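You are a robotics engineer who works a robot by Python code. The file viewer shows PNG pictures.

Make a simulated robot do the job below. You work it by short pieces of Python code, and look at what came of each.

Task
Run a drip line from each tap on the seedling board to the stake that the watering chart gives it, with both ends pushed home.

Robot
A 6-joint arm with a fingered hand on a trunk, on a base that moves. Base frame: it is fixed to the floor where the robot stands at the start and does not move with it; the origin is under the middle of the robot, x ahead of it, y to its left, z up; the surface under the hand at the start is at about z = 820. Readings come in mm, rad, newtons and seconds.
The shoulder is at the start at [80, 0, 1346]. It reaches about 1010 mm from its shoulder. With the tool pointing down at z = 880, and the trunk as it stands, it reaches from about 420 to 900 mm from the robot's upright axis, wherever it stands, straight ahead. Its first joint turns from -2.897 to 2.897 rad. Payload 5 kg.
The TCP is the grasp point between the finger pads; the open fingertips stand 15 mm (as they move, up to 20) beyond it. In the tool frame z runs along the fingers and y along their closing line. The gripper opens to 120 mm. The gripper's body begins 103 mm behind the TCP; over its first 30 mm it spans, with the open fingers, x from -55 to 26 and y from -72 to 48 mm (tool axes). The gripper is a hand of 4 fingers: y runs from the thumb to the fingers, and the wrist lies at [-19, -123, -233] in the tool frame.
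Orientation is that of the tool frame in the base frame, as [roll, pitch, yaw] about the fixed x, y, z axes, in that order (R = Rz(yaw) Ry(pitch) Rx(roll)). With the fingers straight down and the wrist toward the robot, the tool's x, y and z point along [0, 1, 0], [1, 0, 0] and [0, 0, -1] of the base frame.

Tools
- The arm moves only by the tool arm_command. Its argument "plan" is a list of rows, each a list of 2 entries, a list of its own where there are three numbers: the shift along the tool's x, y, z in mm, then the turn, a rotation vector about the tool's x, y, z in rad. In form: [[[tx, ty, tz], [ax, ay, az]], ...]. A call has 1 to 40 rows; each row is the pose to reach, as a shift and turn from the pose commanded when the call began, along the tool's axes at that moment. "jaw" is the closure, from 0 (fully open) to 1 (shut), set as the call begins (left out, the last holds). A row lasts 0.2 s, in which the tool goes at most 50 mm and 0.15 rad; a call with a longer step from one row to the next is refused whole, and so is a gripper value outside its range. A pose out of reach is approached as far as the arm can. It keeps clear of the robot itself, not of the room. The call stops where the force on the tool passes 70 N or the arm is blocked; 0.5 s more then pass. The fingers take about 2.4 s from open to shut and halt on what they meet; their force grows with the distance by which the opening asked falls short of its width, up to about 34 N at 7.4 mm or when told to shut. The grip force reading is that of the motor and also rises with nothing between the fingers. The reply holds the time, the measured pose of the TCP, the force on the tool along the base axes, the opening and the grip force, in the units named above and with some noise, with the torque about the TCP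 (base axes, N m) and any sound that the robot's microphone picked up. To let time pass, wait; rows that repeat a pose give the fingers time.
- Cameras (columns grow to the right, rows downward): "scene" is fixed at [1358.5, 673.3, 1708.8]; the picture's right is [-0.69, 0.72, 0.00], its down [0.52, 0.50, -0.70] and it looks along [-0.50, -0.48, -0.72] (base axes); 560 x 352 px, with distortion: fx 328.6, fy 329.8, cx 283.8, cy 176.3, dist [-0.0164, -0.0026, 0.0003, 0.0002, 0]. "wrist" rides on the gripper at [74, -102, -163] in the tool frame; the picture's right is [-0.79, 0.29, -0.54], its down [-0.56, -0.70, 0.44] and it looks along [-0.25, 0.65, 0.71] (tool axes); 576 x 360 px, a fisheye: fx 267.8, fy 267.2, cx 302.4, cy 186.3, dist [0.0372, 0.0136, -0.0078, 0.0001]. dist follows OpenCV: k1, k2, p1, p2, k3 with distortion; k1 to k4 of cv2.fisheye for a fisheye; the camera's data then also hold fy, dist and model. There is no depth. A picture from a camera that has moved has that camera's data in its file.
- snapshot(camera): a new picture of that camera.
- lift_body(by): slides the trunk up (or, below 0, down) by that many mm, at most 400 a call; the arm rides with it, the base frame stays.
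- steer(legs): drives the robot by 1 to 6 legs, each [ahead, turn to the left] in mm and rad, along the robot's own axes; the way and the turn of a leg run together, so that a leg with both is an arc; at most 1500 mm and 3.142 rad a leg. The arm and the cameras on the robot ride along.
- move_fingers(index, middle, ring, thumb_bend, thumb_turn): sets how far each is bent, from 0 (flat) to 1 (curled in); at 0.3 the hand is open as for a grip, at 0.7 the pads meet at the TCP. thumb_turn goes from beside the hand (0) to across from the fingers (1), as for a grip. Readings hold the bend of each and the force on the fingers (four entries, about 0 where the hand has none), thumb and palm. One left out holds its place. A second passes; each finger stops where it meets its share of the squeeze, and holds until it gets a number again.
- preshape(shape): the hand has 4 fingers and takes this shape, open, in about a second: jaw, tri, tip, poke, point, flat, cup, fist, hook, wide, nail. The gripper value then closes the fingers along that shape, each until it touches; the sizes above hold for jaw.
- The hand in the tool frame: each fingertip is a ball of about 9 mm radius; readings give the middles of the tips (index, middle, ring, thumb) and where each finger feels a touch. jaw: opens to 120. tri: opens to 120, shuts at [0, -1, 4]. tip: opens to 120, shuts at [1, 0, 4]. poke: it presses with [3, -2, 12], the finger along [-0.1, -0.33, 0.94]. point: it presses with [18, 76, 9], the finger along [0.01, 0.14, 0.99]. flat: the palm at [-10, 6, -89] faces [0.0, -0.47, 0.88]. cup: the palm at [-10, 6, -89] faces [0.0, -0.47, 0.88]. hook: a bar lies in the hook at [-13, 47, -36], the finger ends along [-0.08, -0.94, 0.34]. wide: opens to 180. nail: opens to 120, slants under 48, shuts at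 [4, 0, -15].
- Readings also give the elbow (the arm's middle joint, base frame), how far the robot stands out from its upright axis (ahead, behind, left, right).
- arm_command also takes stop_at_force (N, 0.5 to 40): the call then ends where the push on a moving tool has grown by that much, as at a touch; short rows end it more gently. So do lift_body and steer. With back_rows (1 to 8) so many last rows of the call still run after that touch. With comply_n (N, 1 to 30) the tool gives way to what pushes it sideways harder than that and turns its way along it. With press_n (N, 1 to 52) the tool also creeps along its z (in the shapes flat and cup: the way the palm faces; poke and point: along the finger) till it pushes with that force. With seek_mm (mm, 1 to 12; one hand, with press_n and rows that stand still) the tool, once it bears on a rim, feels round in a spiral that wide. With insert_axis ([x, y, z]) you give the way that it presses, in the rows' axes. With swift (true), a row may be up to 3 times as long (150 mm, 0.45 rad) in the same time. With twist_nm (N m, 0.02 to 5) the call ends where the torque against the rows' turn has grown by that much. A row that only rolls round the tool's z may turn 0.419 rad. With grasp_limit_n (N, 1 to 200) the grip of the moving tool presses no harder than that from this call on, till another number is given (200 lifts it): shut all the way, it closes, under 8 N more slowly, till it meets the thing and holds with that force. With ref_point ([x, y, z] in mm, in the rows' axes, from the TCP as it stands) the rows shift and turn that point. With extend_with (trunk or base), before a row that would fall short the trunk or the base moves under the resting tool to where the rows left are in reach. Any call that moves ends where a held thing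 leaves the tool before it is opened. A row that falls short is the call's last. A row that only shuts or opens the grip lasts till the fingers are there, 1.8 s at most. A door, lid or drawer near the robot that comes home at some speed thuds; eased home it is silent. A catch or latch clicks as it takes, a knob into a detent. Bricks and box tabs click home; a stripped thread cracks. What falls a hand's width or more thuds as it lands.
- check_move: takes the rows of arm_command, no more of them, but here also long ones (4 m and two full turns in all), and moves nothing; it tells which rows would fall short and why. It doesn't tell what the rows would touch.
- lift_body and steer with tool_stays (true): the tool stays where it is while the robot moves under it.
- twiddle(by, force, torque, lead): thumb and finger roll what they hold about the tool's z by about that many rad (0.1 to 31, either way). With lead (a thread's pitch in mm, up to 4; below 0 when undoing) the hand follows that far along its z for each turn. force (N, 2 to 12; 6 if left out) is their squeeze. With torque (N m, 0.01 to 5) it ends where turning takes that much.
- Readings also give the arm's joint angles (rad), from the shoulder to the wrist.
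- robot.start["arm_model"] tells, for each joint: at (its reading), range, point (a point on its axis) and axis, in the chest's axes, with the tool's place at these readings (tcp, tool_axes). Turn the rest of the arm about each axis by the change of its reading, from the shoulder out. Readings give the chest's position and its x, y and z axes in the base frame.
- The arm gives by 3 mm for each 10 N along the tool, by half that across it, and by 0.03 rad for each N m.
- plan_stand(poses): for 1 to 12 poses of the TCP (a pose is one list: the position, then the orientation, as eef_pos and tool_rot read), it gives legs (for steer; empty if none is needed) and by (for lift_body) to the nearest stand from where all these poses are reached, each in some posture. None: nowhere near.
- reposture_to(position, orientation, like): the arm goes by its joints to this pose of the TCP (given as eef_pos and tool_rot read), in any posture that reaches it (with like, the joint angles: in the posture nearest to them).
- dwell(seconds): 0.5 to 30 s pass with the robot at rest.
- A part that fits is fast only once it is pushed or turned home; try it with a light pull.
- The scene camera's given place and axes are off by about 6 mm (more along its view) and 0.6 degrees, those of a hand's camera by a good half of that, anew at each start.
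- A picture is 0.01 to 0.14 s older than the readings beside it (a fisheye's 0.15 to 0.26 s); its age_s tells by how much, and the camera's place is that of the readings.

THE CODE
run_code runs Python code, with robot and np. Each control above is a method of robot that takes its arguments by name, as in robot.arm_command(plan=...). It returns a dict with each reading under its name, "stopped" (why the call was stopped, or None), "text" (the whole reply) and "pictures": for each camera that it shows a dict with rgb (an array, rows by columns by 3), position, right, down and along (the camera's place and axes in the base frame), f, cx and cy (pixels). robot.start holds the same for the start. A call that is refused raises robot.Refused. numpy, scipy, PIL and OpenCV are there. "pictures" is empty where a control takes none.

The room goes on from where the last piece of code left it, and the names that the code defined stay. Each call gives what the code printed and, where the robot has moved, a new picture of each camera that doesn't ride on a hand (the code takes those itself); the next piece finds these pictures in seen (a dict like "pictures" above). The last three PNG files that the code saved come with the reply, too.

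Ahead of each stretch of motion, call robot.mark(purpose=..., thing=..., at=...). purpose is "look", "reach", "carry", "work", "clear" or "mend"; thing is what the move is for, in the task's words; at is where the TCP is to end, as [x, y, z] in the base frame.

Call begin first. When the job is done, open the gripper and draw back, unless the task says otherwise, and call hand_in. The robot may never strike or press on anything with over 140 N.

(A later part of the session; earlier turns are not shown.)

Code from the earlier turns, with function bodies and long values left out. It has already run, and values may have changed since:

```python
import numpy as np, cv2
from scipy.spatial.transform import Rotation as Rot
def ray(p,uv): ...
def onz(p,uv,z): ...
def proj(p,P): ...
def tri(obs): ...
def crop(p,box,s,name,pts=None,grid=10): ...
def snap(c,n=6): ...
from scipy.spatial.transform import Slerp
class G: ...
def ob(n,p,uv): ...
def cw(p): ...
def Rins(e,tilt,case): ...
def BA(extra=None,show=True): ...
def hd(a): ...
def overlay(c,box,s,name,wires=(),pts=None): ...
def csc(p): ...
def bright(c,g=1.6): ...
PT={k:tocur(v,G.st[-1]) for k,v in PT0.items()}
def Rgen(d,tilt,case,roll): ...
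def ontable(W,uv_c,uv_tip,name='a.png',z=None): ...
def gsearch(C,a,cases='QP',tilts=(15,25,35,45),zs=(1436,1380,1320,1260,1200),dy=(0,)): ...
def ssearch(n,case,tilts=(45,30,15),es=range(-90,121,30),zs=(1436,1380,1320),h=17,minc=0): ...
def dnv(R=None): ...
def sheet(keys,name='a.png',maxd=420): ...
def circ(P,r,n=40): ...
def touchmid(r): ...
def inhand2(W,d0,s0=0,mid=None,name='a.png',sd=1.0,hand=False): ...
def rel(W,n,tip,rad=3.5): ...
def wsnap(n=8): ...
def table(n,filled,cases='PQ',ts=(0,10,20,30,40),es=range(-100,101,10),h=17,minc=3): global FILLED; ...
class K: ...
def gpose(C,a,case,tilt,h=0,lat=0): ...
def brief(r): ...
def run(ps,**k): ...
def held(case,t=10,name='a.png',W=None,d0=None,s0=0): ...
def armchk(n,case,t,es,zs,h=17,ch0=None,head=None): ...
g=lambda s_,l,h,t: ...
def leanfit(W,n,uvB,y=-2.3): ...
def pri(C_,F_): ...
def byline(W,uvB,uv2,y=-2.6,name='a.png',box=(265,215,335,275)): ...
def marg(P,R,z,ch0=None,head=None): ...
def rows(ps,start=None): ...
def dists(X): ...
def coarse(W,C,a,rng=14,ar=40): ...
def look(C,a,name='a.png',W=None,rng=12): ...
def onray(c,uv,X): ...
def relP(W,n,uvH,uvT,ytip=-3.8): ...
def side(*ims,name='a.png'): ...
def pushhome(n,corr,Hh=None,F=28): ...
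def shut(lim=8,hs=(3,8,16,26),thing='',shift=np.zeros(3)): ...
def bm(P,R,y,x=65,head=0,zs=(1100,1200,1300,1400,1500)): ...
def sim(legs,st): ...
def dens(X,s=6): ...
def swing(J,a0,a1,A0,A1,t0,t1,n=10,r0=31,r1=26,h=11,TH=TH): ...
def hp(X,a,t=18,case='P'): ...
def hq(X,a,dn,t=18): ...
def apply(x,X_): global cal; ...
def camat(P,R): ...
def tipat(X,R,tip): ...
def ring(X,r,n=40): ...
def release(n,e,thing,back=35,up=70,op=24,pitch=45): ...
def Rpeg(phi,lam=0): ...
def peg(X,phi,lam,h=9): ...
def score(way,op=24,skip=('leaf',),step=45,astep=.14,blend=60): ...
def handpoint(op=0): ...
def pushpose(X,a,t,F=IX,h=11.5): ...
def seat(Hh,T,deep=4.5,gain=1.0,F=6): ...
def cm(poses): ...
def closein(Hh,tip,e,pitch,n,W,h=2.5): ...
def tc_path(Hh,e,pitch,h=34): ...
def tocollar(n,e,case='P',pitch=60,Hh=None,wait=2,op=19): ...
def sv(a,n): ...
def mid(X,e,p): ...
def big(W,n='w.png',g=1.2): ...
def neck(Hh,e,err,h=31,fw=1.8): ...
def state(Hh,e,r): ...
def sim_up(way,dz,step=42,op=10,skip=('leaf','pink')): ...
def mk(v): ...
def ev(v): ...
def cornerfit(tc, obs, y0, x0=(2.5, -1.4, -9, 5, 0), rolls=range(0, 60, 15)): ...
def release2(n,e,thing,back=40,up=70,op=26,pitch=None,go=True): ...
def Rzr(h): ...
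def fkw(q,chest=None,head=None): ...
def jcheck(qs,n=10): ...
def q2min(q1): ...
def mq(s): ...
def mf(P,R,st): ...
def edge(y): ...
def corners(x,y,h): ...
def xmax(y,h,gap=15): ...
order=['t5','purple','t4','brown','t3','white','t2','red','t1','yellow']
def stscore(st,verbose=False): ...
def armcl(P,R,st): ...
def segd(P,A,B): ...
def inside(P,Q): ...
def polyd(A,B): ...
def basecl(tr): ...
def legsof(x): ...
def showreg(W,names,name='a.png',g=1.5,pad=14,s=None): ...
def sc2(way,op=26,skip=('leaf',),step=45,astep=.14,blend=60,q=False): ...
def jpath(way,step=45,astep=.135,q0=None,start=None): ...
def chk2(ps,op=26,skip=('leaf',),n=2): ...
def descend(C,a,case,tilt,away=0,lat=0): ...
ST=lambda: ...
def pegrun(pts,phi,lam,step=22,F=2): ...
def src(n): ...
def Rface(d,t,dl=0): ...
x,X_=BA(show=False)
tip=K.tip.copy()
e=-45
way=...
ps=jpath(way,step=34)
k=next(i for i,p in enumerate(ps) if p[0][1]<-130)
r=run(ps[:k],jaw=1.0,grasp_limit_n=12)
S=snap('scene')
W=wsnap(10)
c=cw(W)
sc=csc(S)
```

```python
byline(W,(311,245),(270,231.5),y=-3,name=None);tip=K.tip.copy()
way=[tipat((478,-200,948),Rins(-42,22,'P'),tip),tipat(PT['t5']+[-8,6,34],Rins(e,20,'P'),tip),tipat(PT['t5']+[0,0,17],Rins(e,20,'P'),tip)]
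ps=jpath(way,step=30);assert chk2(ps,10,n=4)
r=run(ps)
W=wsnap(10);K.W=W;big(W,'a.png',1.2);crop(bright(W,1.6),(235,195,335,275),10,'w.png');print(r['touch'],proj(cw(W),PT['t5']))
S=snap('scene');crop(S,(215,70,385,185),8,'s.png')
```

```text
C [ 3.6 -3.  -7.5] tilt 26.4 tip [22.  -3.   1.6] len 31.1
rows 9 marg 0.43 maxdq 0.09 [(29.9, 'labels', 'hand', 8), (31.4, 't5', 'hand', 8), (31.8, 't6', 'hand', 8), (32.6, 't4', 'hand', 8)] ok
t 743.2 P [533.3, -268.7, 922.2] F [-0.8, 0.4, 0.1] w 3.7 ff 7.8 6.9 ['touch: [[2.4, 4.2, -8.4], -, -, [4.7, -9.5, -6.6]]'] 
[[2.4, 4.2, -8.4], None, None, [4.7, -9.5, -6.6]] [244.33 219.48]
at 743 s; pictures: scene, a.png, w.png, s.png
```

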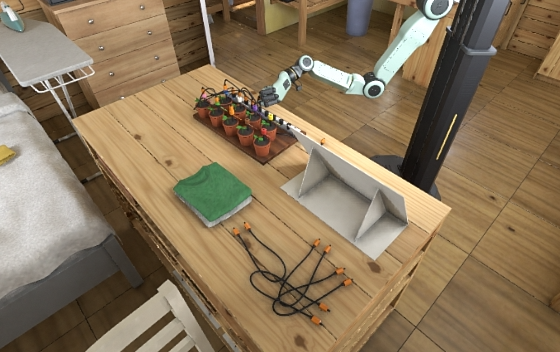

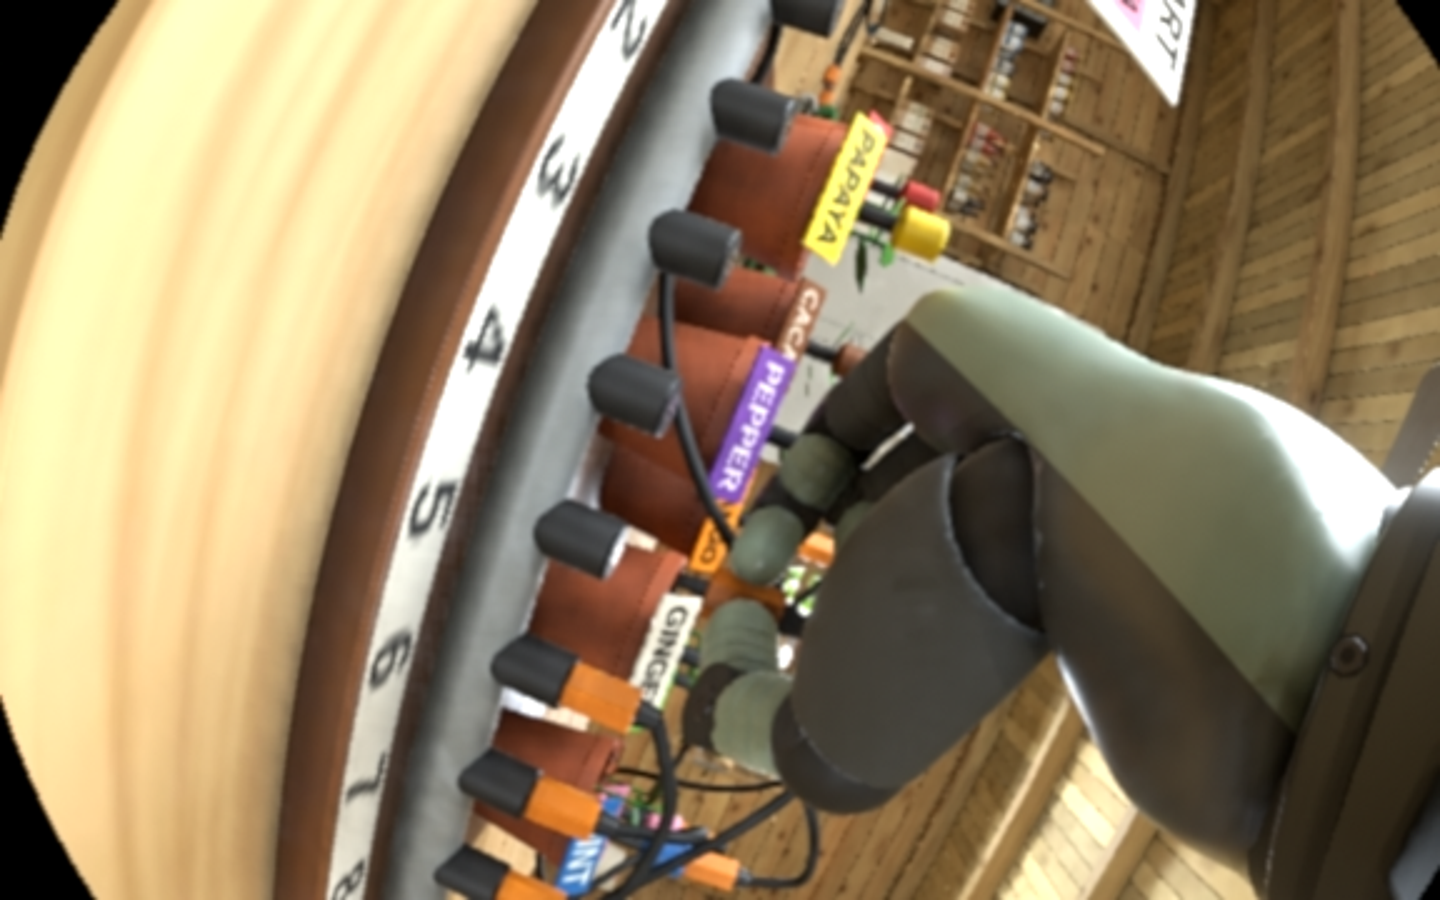

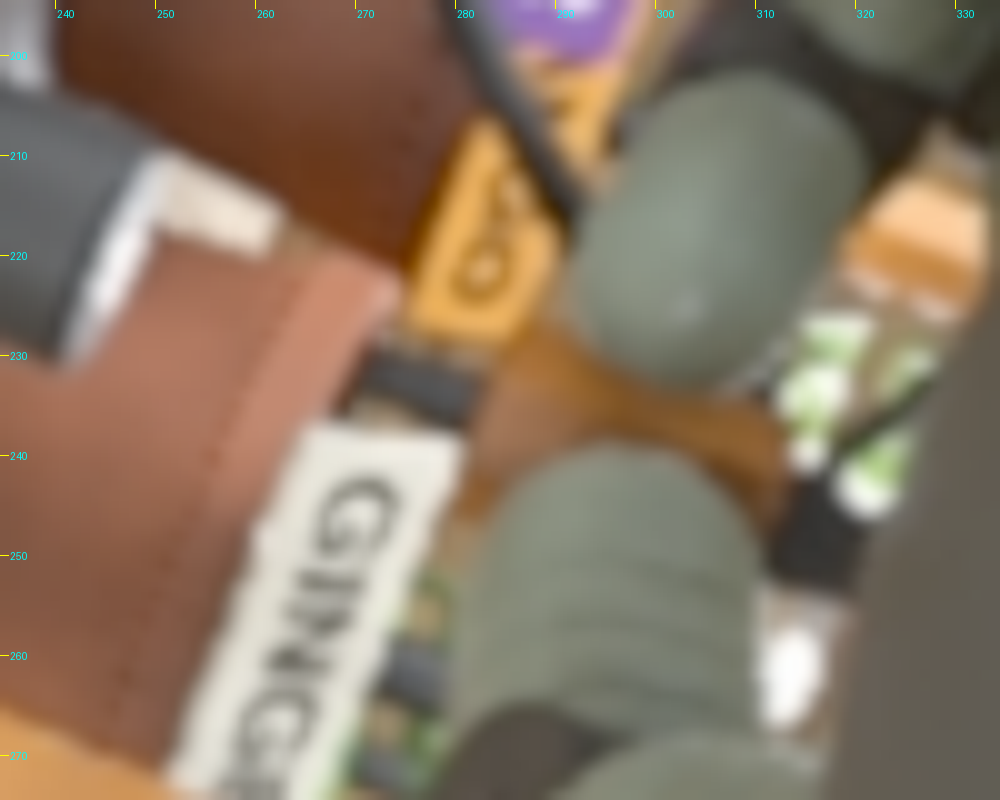

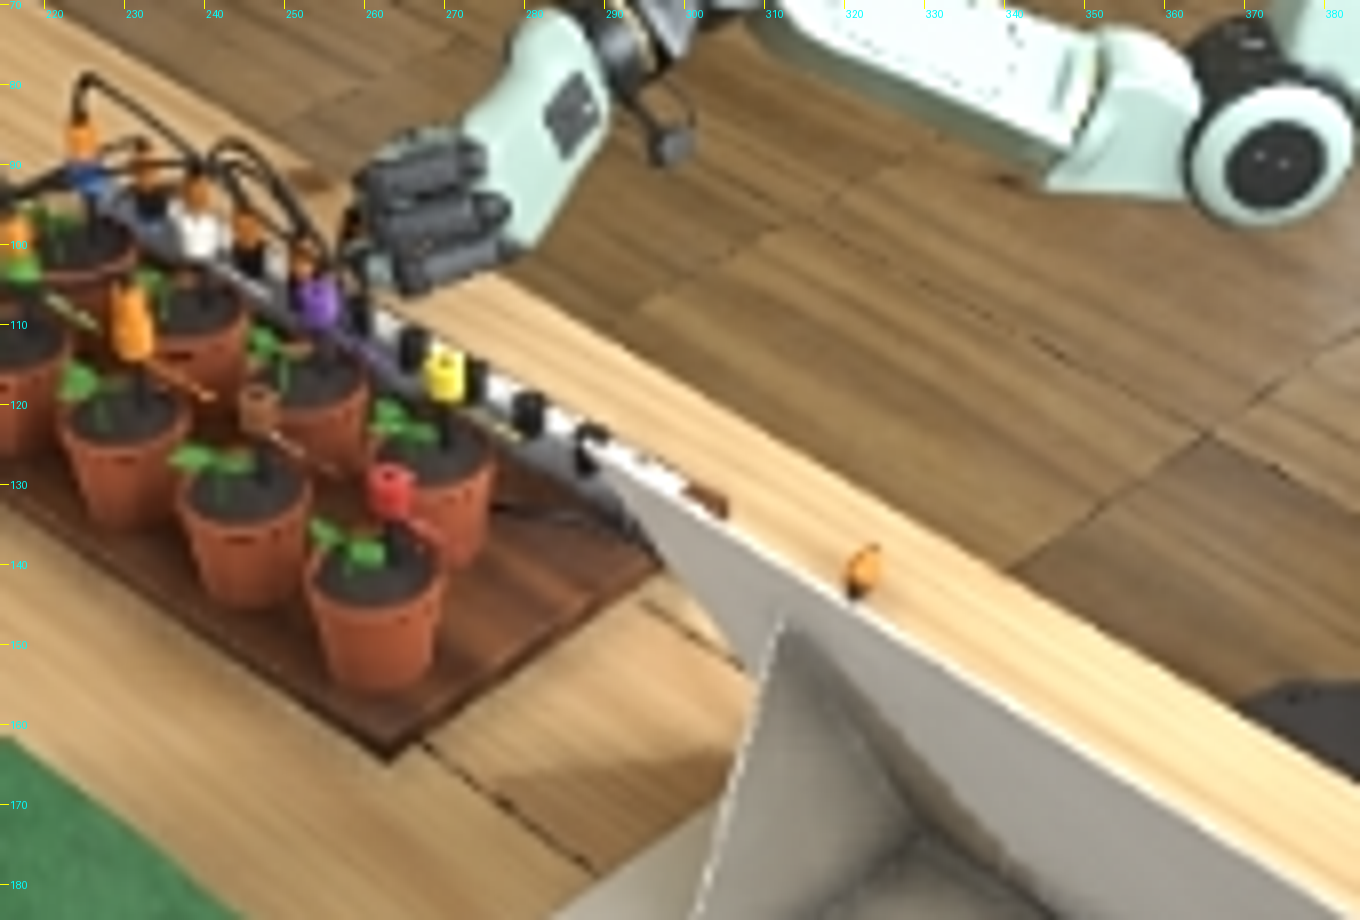

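```python
Hh,T,tip=relP(W,'t5',(245.6,220.0),(269.8,231.3),-3.0)
byline(W,(311,245.5),(269.8,231.3),y=-3,name=None)
W=closein(Hh,tip,e,24,'t5',W,h=2.5);print(G.r['touch'],G.r['grip_width'])
```

```text
tip tool [21.9 -3.   1.3] hole-PT [ 0.2 -0.   1. ] tip-hole [ 1.6 -1.3 19.2] view [ 0.95 -0.26 -0.16]
C [ 3.3 -3.  -7.2] tilt 24.8 tip [22.  -3.   1.4] len 31.4
rows 3 margin 0.91 maxdq 0.05 elbow zmin 917 qend [-0.01  0.37  0.    1.61  0.82 -1.01 -2.1 ]
  clear [(17.2, 't4', 'hand', 1), (20.0, 'labels', 'hand', 1), (27.7, 't3', 'hand', 1)]
t 744.2 P [532.4, -270.1, 904.0] F [0.4, 0.3, -1.1] w 3.7 ff 7.7 6.8 ['touch: [[3.0, 4.2, -8.6], -, -, [5.4, -10.1, -6.8]]'] 
pred hole [268.4 232.4]
[[3.0, 4.2, -8.6], None, None, [5.4, -10.1, -6.8]] 3.7
at 744 s; pictures: scene, w.png
```

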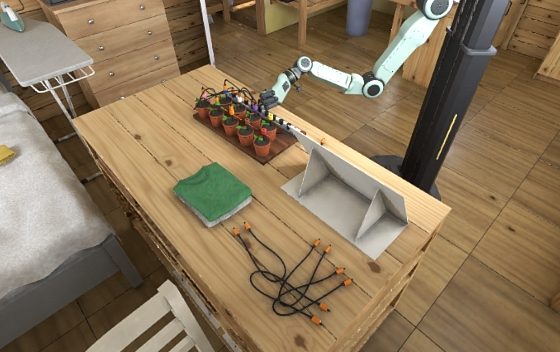

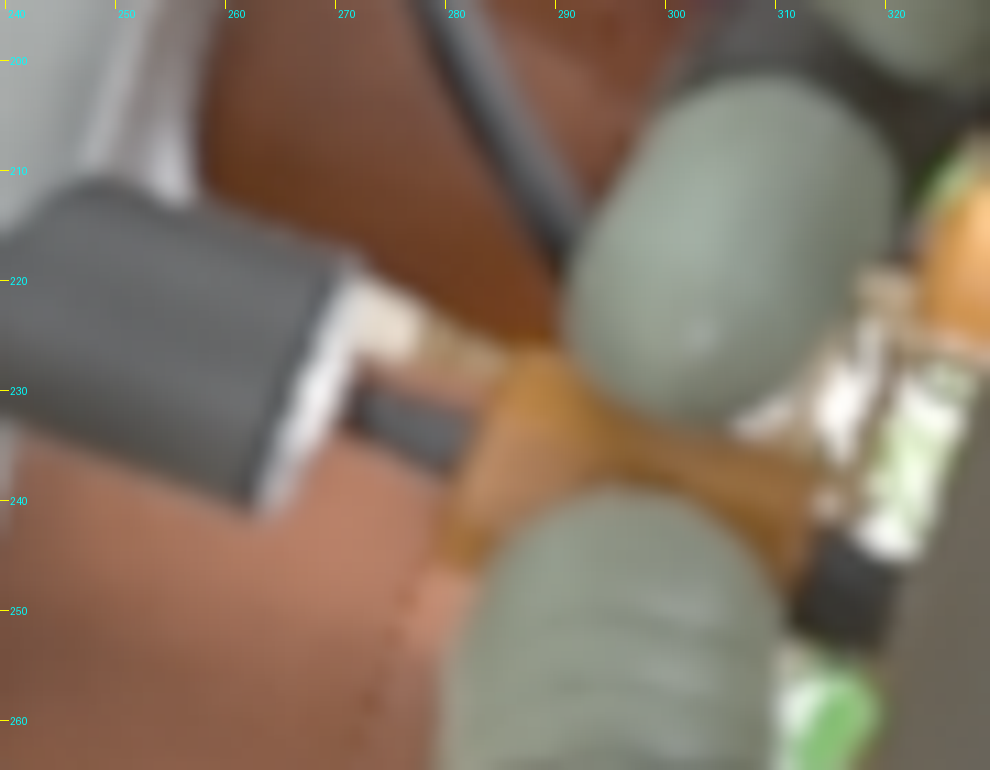

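```python
Hh,T,tip=relP(W,'t5',(267.2,229.9),(270,231.3),-3.0)
P=G.cP.copy();R=G.cR.copy();z0=W['P'][2]
r=run([(P-[0,0,z],R) for z in(1.5,3,4.5,6,7.5)],stop_at_force=2.5)
W=wsnap(10);K.W=W;crop(bright(W,1.7),(240,195,330,265),11,'w.png');print(W['P'][2]-z0,r['touch'])
```

```text
tip tool [21.8 -3.   1.2] hole-PT [ 0.3  1.4 -0.5] tip-hole [-1.5  0.1  2.5] view [ 0.96 -0.26 -0.13]
t 745.5 P [532.5, -269.7, 900.7] F [0.0, 0.3, 0.1] w 3.7 ff 8.8 8.4 ['touch: [[1.6, 3.8, -7.3], -, -, [3.3, -9.8, -8.7]]'] stopped in row 4: the force on the tool changed by as much as was aske
-3.016424830782171 [[1.6, 3.8, -7.3], None, None, [3.3, -9.8, -8.7]]
at 745 s; pictures: scene, w.png
```

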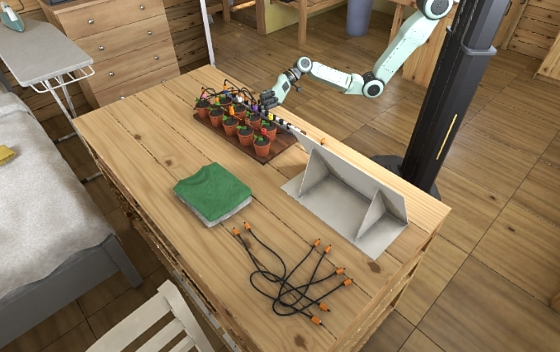

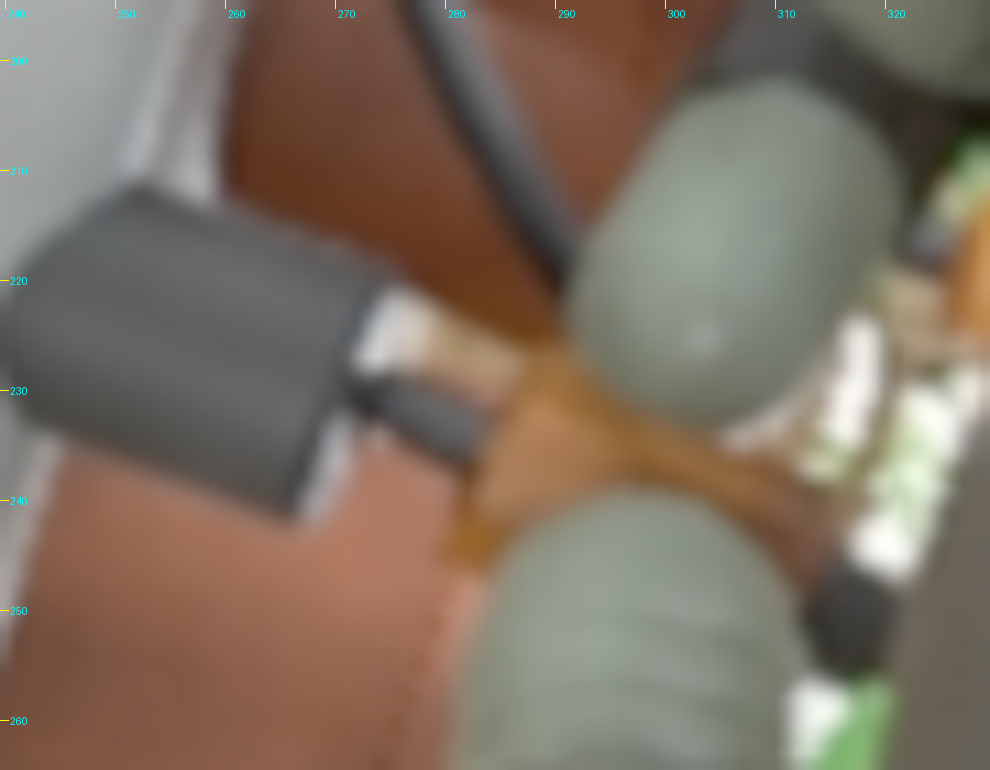

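```python
W=wsnap(24);K.W=W;c=cw(W)
Hh=onray(c,(271.0,231.3),PT['t5']);print(Hh-PT['t5'])
ringw=lambda H,r:np.array([[H+r*hd(a),H+r*hd(a+20)] for a in range(0,360,20)])
im=crop(bright(W,1.8),(258,214,292,248),28,'w.png')
byline(W,(312,248),(271.2,229.6),y=-3,name=None)
overlay(cw(bright(W,1.8)),(258,214,292,248),28,'a.png',[ringw(Hh,9),ringw(Hh,3)])
print(W['P']+W['R']@K.tip-Hh, G.r['touch'])
```

```text
[ 0.25  1.09 -0.4 ]
C [ 1.5 -3.  -7. ] tilt 14.1 tip [21.4 -3.  -2. ] len 32.4
[-2.68  1.9   1.04] [[1.6, 3.8, -7.3], None, None, [3.3, -9.8, -8.7]]
at 745 s; pictures: w.png, a.png
```

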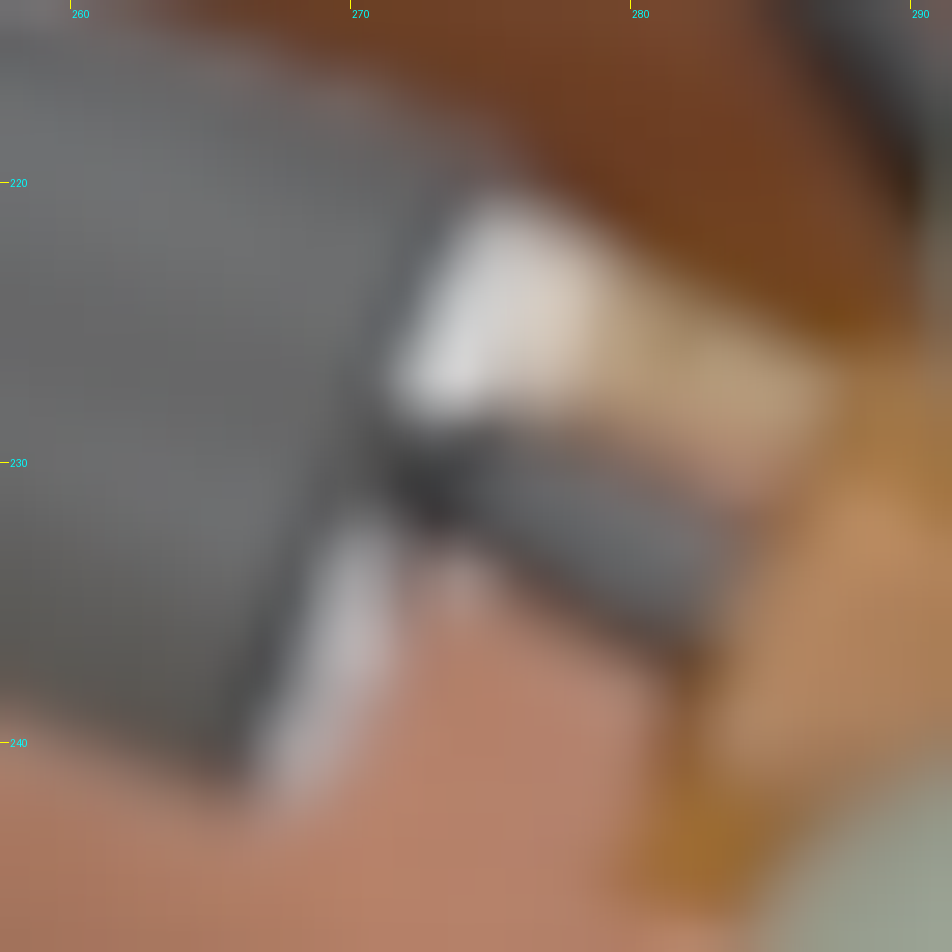

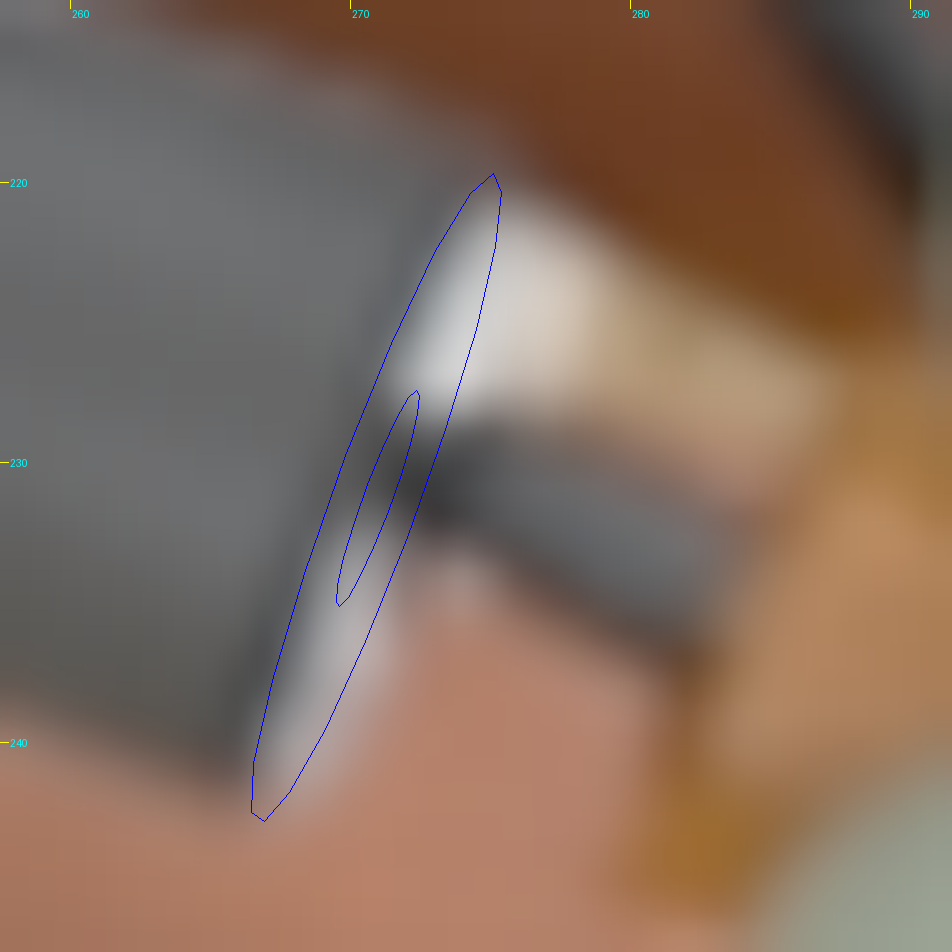

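```python
Hh,T,tip=relP(W,'t5',(271.2,231.3),(271.4,229.8),-3.6)
off=G.cP-W['P'];print(off)
Rf=Rins(e,16,'P');sl=Slerp([0,1],Rot.from_matrix([G.cR,Rf]));X0=G.cP+G.cR@tip;d_=(Hh-T)*[1,1,0]
ps=[tipat(X0+d_*u+[0,0,z],sl(u).as_matrix(),tip) for u,z in((0,1.8),(.55,2.2),(1,2.0),(1,2.0))]
run(ps);W=wsnap(12);K.W=W;crop(bright(W,1.7),(240,195,330,265),11,'w.png');print(proj(cw(W),Hh),G.r['touch'],G.r['fingertips'])
```

```text
tip tool [22.4 -3.6 -2.7] hole-PT [ 0.3  1.1 -0.3] tip-hole [-3.9  2.2  0.3] view [ 0.96 -0.26 -0.12]
[-0.28  0.54  0.39]
t 746.4 P [533.6, -270.2, 905.2] F [0.7, -0.2, -0.4] w 3.7 ff 7.7 7.5 ['touch: [[2.6, 5.1, -7.8], -, -, [1.2, -8.8, -8.9]]'] 
[267.83 227.97] [[2.6, 5.1, -7.8], None, None, [1.2, -8.8, -8.9]] [[5.4, 10.7, -13.7], [-10.9, -2.6, -69.5], [-34.1, -5.6, -76.8], [3.2, -16.7, -16.1]]
at 746 s; pictures: scene, w.png
```

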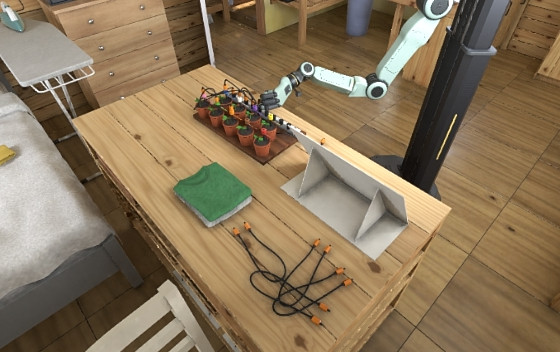

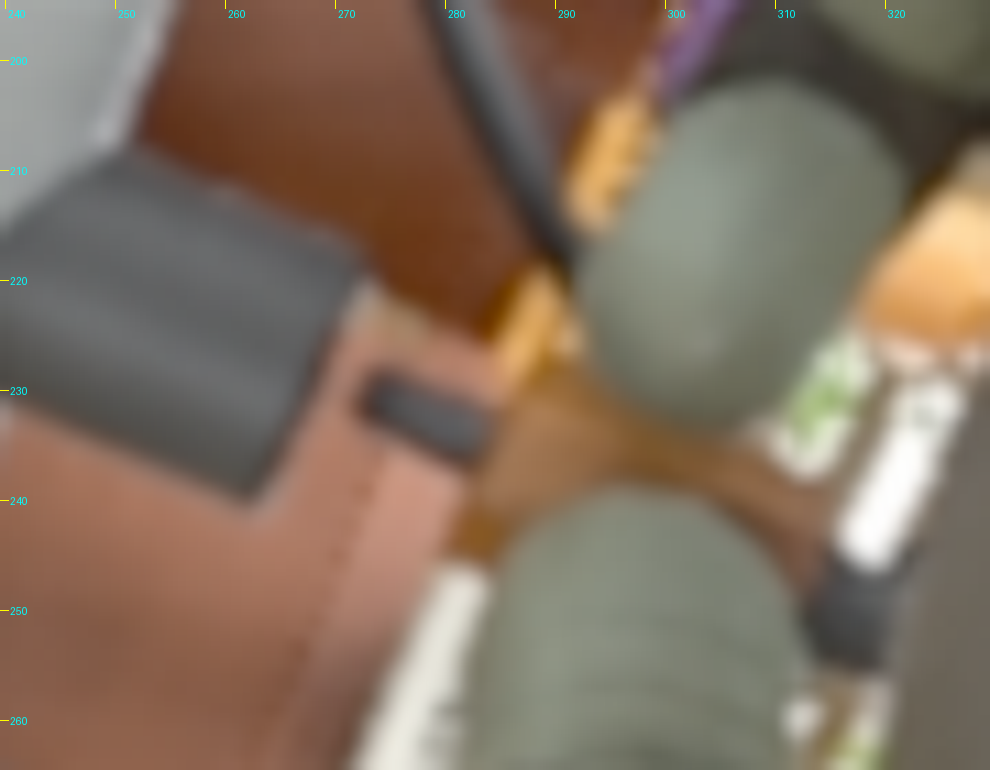

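```python
Hh,T,tip=relP(W,'t5',(267.6,229.3),(272.2,230.3),-3.6)
v=ray(cw(W),(267.6,229.3));lat=np.cross([0,0,1.],v);lat/=np.linalg.norm(lat);s_=(Hh-T)@lat;print('lat',s_)
P=G.cP+lat*s_;R=G.cR.copy();z0=W['P'][2]
r=run([(P-[0,0,z],R) for z in(1.8,3,4,5,6,7.2,8.5)],stop_at_force=2.0)
W=wsnap(10);K.W=W;crop(bright(W,1.7),(240,195,330,265),11,'w.png');print(W['P'][2]-z0,r['touch'])
```

```text
tip tool [21.7 -3.6 -2.7] hole-PT [ 0.1  0.2 -0. ] tip-hole [-0.6  0.8  3.3] view [ 0.96 -0.26 -0.01]
lat -0.6580102091502354
t 747.7 P [532.4, -270.2, 901.1] F [-0.4, -1.1, -0.5] w 3.7 ff 6.8 7.9 ['touch: [[2.7, 4.1, -8.0], -, -, [3.6, -10.0, -7.9]]'] stopped in row 4: the force on the tool changed by as much as was aske
-4.235089386688401 [[2.7, 4.1, -8.0], None, None, [3.6, -10.0, -7.9]]
at 748 s; pictures: scene, w.png
```

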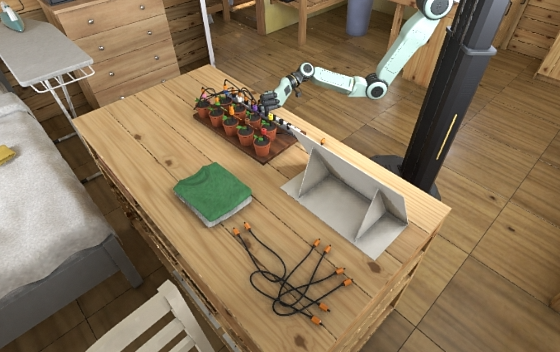

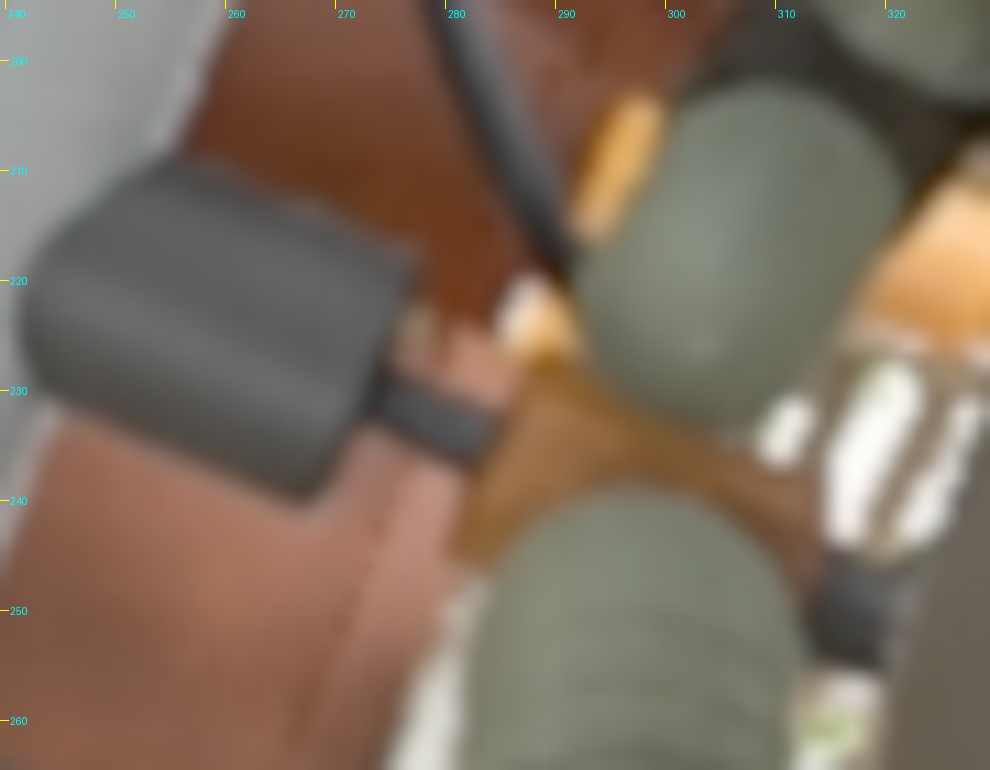

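```python
r=run([(G.cP,G.cR)]*4,press_n=2.3,insert_axis=dnv())
W=wsnap(10);K.W=W;crop(bright(W,1.7),(240,195,330,265),11,'w.png');print(W['P'][2]-z0,r['touch'])
```

```text
t 749.0 P [533.4, -270.5, 900.1] F [0.3, -1.2, 1.5] w 3.6 ff 8.1 8.9 ['mean force: [-0.06, -0.97, 1.48]', 'touch: [[2.5, 4.7, -7.2], -, -, [5.5, -10.3, -8.4]]'] 
-3.658643419517716 [[2.5, 4.7, -7.2], None, None, [5.5, -10.3, -8.4]]
at 749 s; pictures: scene, w.png
```

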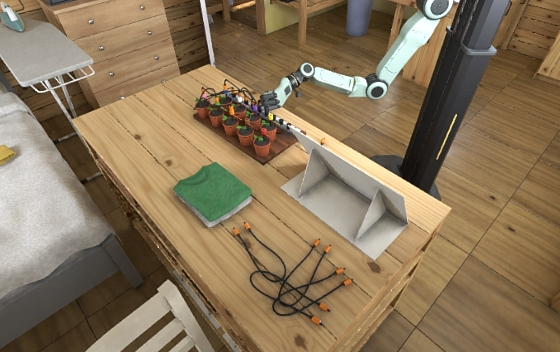

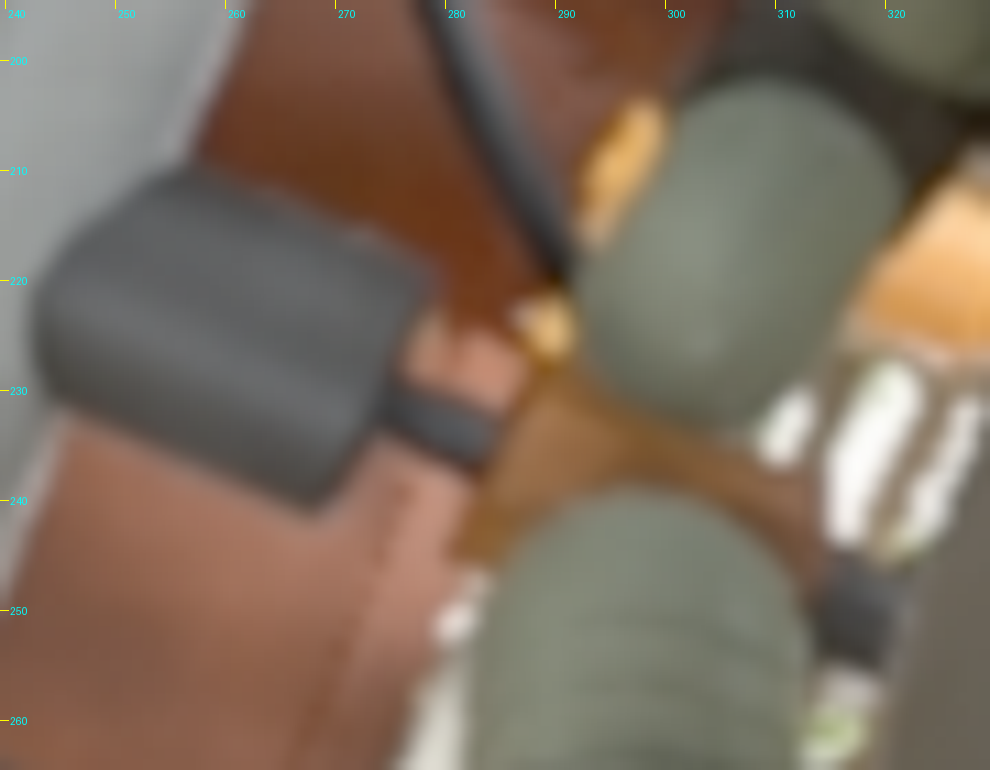

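```python
P=G.cP.copy();R=G.cR.copy()
r=run([(P+[0,-y_,0],R) for y_ in(.5,1,1.2,1.2,1.2,1.2)],press_n=2.8,insert_axis=dnv())
W=wsnap(10);K.W=W;crop(bright(W,1.7),(240,195,330,265),11,'w.png');print(W['P'][2]-z0,r['touch'])
```

```text
t 750.5 P [533.4, -270.7, 899.8] F [0.4, -0.9, 2.5] w 3.1 ff 12.5 12.8 ['mean force: [0.43, -0.28, 2.45]', 'touch: [[2.1, 3.7, -6.9], -, -, [3.9, -9.2, -8.1]]'] 
-3.9678667990663143 [[2.1, 3.7, -6.9], None, None, [3.9, -9.2, -8.1]]
at 750 s; pictures: scene, w.png
```

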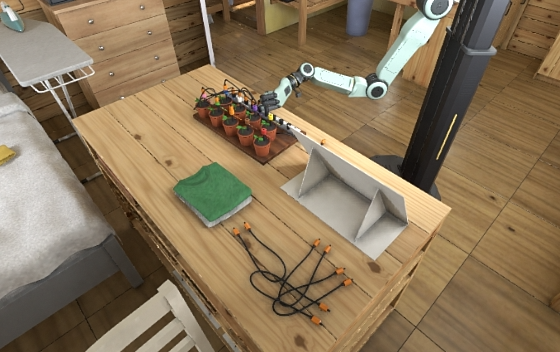

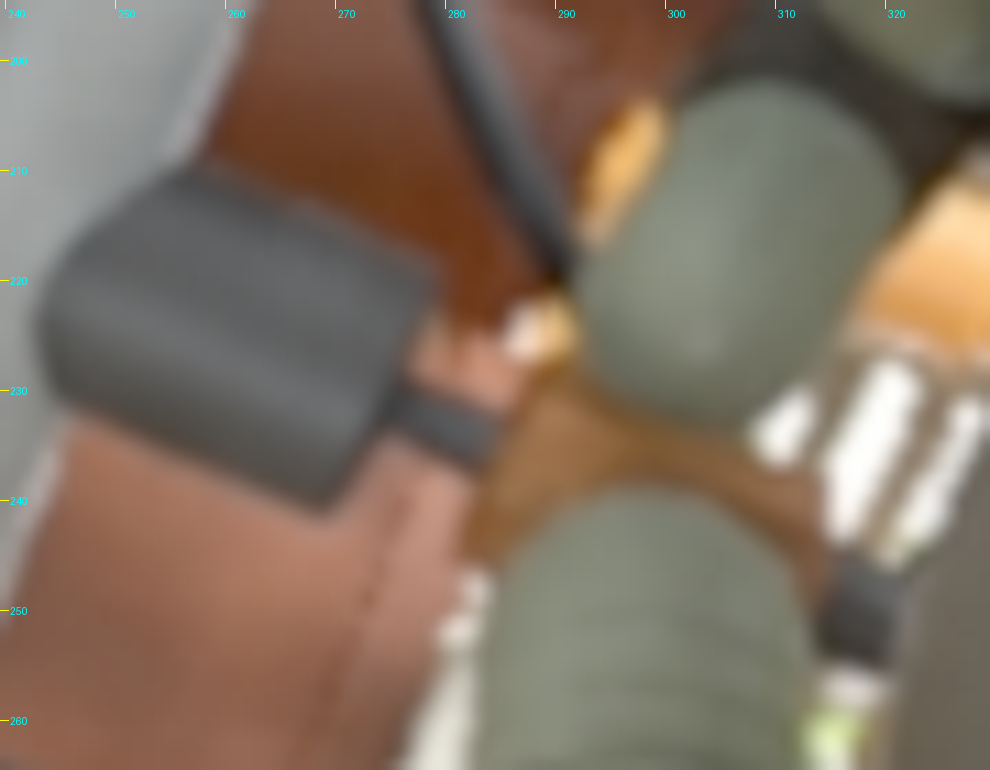

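```python
r=run([(G.cP,G.cR)]*5,press_n=6.5,insert_axis=dnv())
W=wsnap(10);K.W=W;crop(bright(W,1.7),(240,195,330,265),11,'w.png');print(W['P'][2]-z0,r['touch'])
```

```text
t 751.8 P [532.9, -271.0, 898.6] F [0.4, -0.7, 5.7] w 3.1 ff 13.5 12.7 ['mean force: [0.47, -0.2, 4.54]', 'touch: [[1.8, 4.8, -6.7], -, -, [3.1, -8.4, -7.4]]'] 
-5.9223594072708465 [[1.8, 4.8, -6.7], None, None, [3.1, -8.4, -7.4]]
at 752 s; pictures: scene, w.png
```

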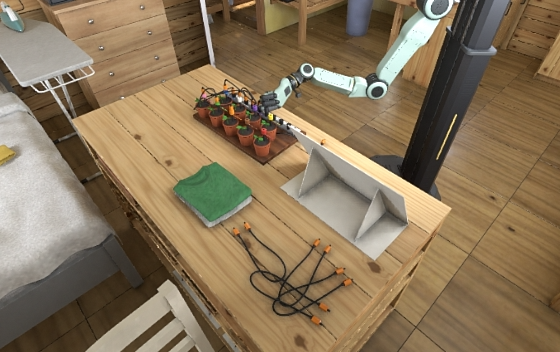

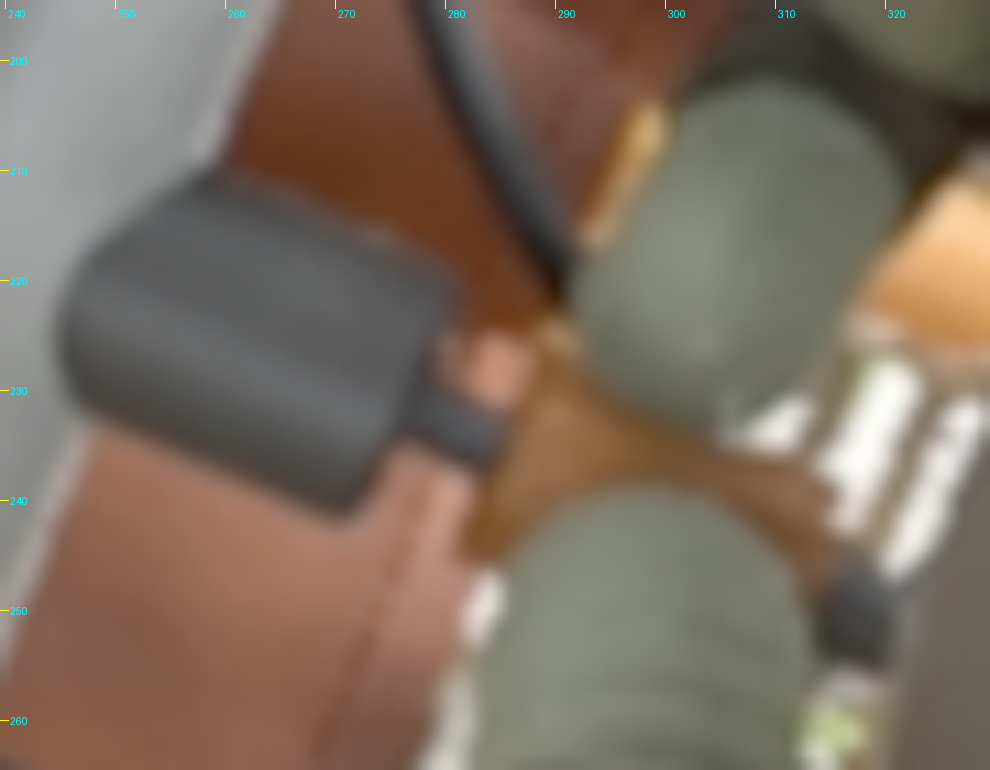

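```python
r=run([(G.cP,G.cR)]*5,press_n=12.5,insert_axis=dnv(),jaw=1.0,grasp_limit_n=14)
W=wsnap(10);K.W=W;crop(bright(W,1.7),(240,195,330,265),11,'w.png');print(W['P'][2]-z0,r['touch'])
```

```text
t 753.0 P [532.6, -270.0, 893.9] F [0.4, 0.1, 10.8] w 2.8 ff 16.0 15.0 ['mean force: [0.34, -0.02, 8.46]', 'touch: [[2.1, 3.8, -7.9], -, -, [1.8, -9.3, -8.6]]'] 
-8.986501818707211 [[2.1, 3.8, -7.9], None, None, [1.8, -9.3, -8.6]]
at 753 s; pictures: scene, w.png
```

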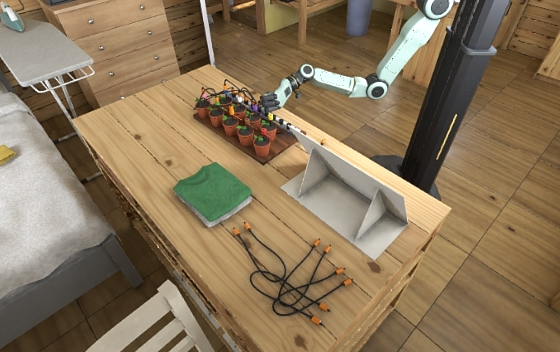

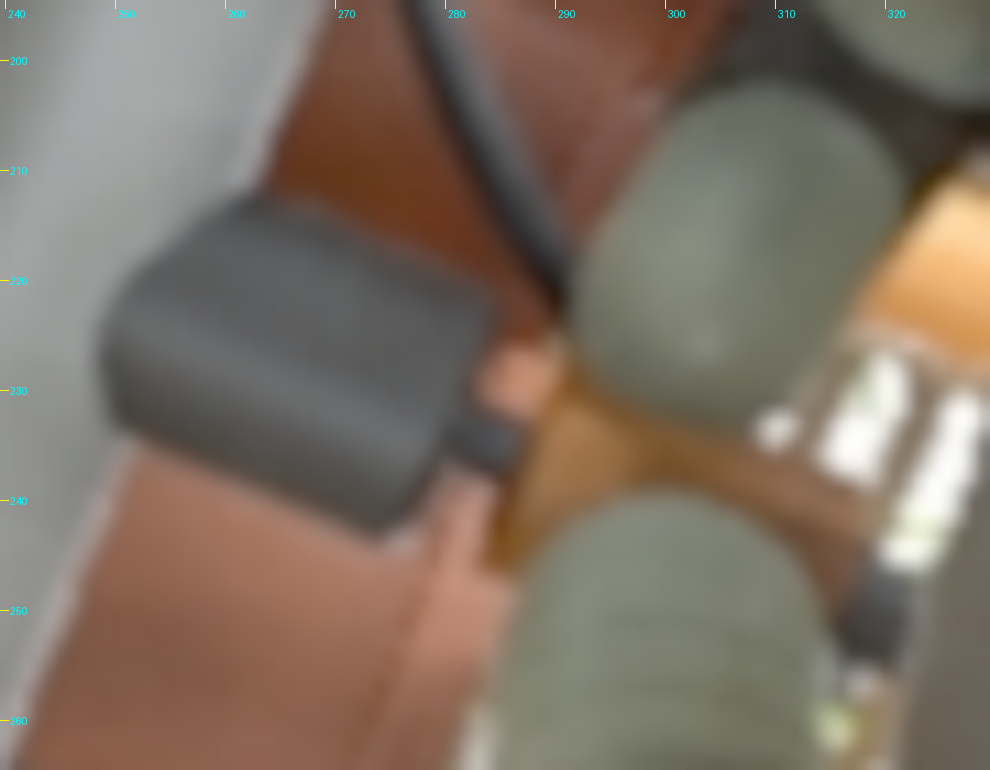

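```python
r=run([(G.cP,G.cR)]*7,press_n=20,insert_axis=dnv(),jaw=1.0,grasp_limit_n=24)
W=wsnap(10);K.W=W;crop(bright(W,1.7),(240,195,330,265),11,'w.png');print(W['P'][2]-z0,r['touch'])
```

```text
t 754.8 P [532.4, -270.5, 890.0] F [1.4, 1.9, 20.2] w 2.1 ff 33.5 23.3 ['mean force: [0.4, 0.38, 15.65]', 'touch: [[4.4, 4.9, -6.9], -, -, [2.1, -8.8, -8.4]]', 'heard: snap'] 
-14.912260562811298 [[4.4, 4.9, -6.9], None, None, [2.1, -8.8, -8.4]]
at 755 s; pictures: scene, w.png
```

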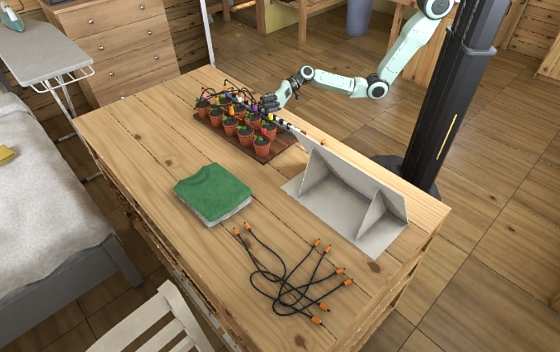

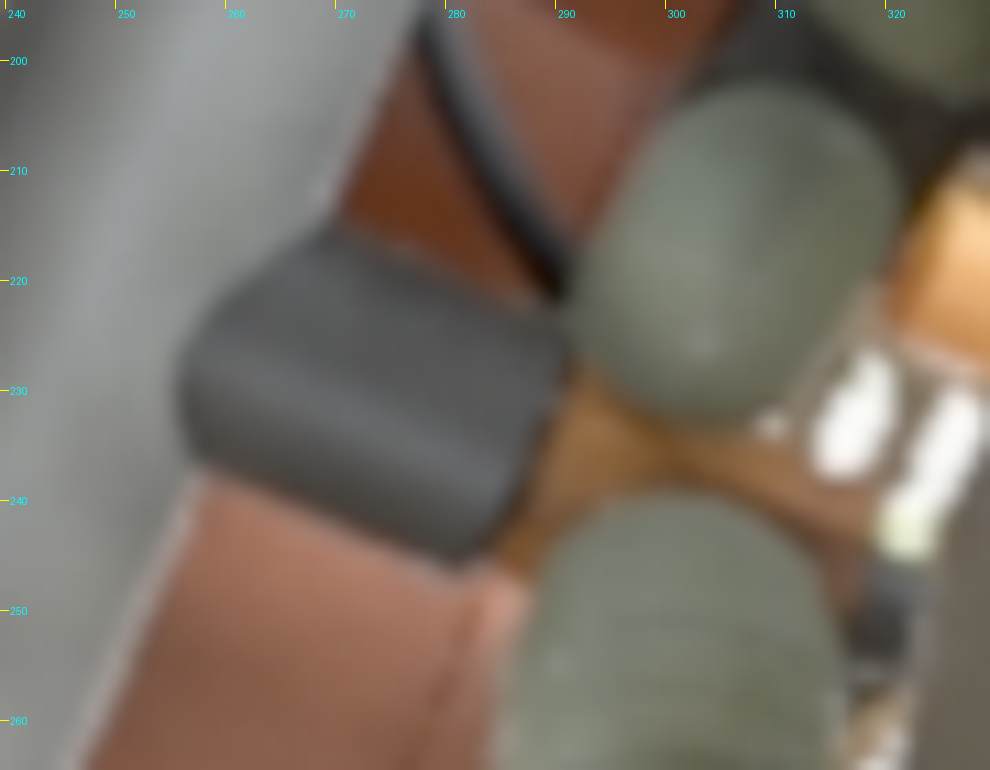

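```python
S=snap('scene',12);sc=csc(S);crop(S,(270,110,345,160),16,'s.png');big(W,'w.png',1.2)
for z in(828,840): print(onz(sc,(321.5,141.5),z))
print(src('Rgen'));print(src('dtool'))
for y in(55,):
  for case in'PQ':
    for t in(-15,0,15,30):
      print(case,t,[(a,round(float(mf(*gpose(np.array([480,y]),a,case,t),ST())),2)) for a in range(120,300,20)])
```

```text
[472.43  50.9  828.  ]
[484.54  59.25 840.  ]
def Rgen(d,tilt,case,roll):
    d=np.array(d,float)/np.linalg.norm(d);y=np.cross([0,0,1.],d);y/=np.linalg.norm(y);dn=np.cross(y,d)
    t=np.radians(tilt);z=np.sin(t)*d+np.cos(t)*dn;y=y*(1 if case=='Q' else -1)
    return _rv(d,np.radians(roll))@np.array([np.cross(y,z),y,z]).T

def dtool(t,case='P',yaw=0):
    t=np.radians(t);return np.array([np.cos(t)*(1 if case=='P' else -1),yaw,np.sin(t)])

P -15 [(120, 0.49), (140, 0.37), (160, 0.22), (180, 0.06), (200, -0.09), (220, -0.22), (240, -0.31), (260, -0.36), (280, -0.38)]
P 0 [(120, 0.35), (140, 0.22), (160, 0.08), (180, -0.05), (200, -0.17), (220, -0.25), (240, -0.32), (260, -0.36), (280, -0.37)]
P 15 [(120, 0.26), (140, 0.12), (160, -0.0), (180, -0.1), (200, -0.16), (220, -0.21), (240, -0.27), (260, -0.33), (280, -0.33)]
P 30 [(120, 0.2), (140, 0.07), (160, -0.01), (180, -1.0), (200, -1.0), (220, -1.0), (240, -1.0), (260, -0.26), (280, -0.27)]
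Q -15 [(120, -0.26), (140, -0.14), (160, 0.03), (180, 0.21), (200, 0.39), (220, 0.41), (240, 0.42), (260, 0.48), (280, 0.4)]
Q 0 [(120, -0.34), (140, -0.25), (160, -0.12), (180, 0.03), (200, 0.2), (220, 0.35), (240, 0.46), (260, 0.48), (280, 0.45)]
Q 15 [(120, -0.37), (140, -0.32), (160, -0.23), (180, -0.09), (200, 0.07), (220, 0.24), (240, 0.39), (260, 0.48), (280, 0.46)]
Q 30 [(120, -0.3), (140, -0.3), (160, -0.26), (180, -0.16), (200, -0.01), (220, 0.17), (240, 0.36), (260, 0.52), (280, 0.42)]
at 755 s; pictures: s.png, w.png
```

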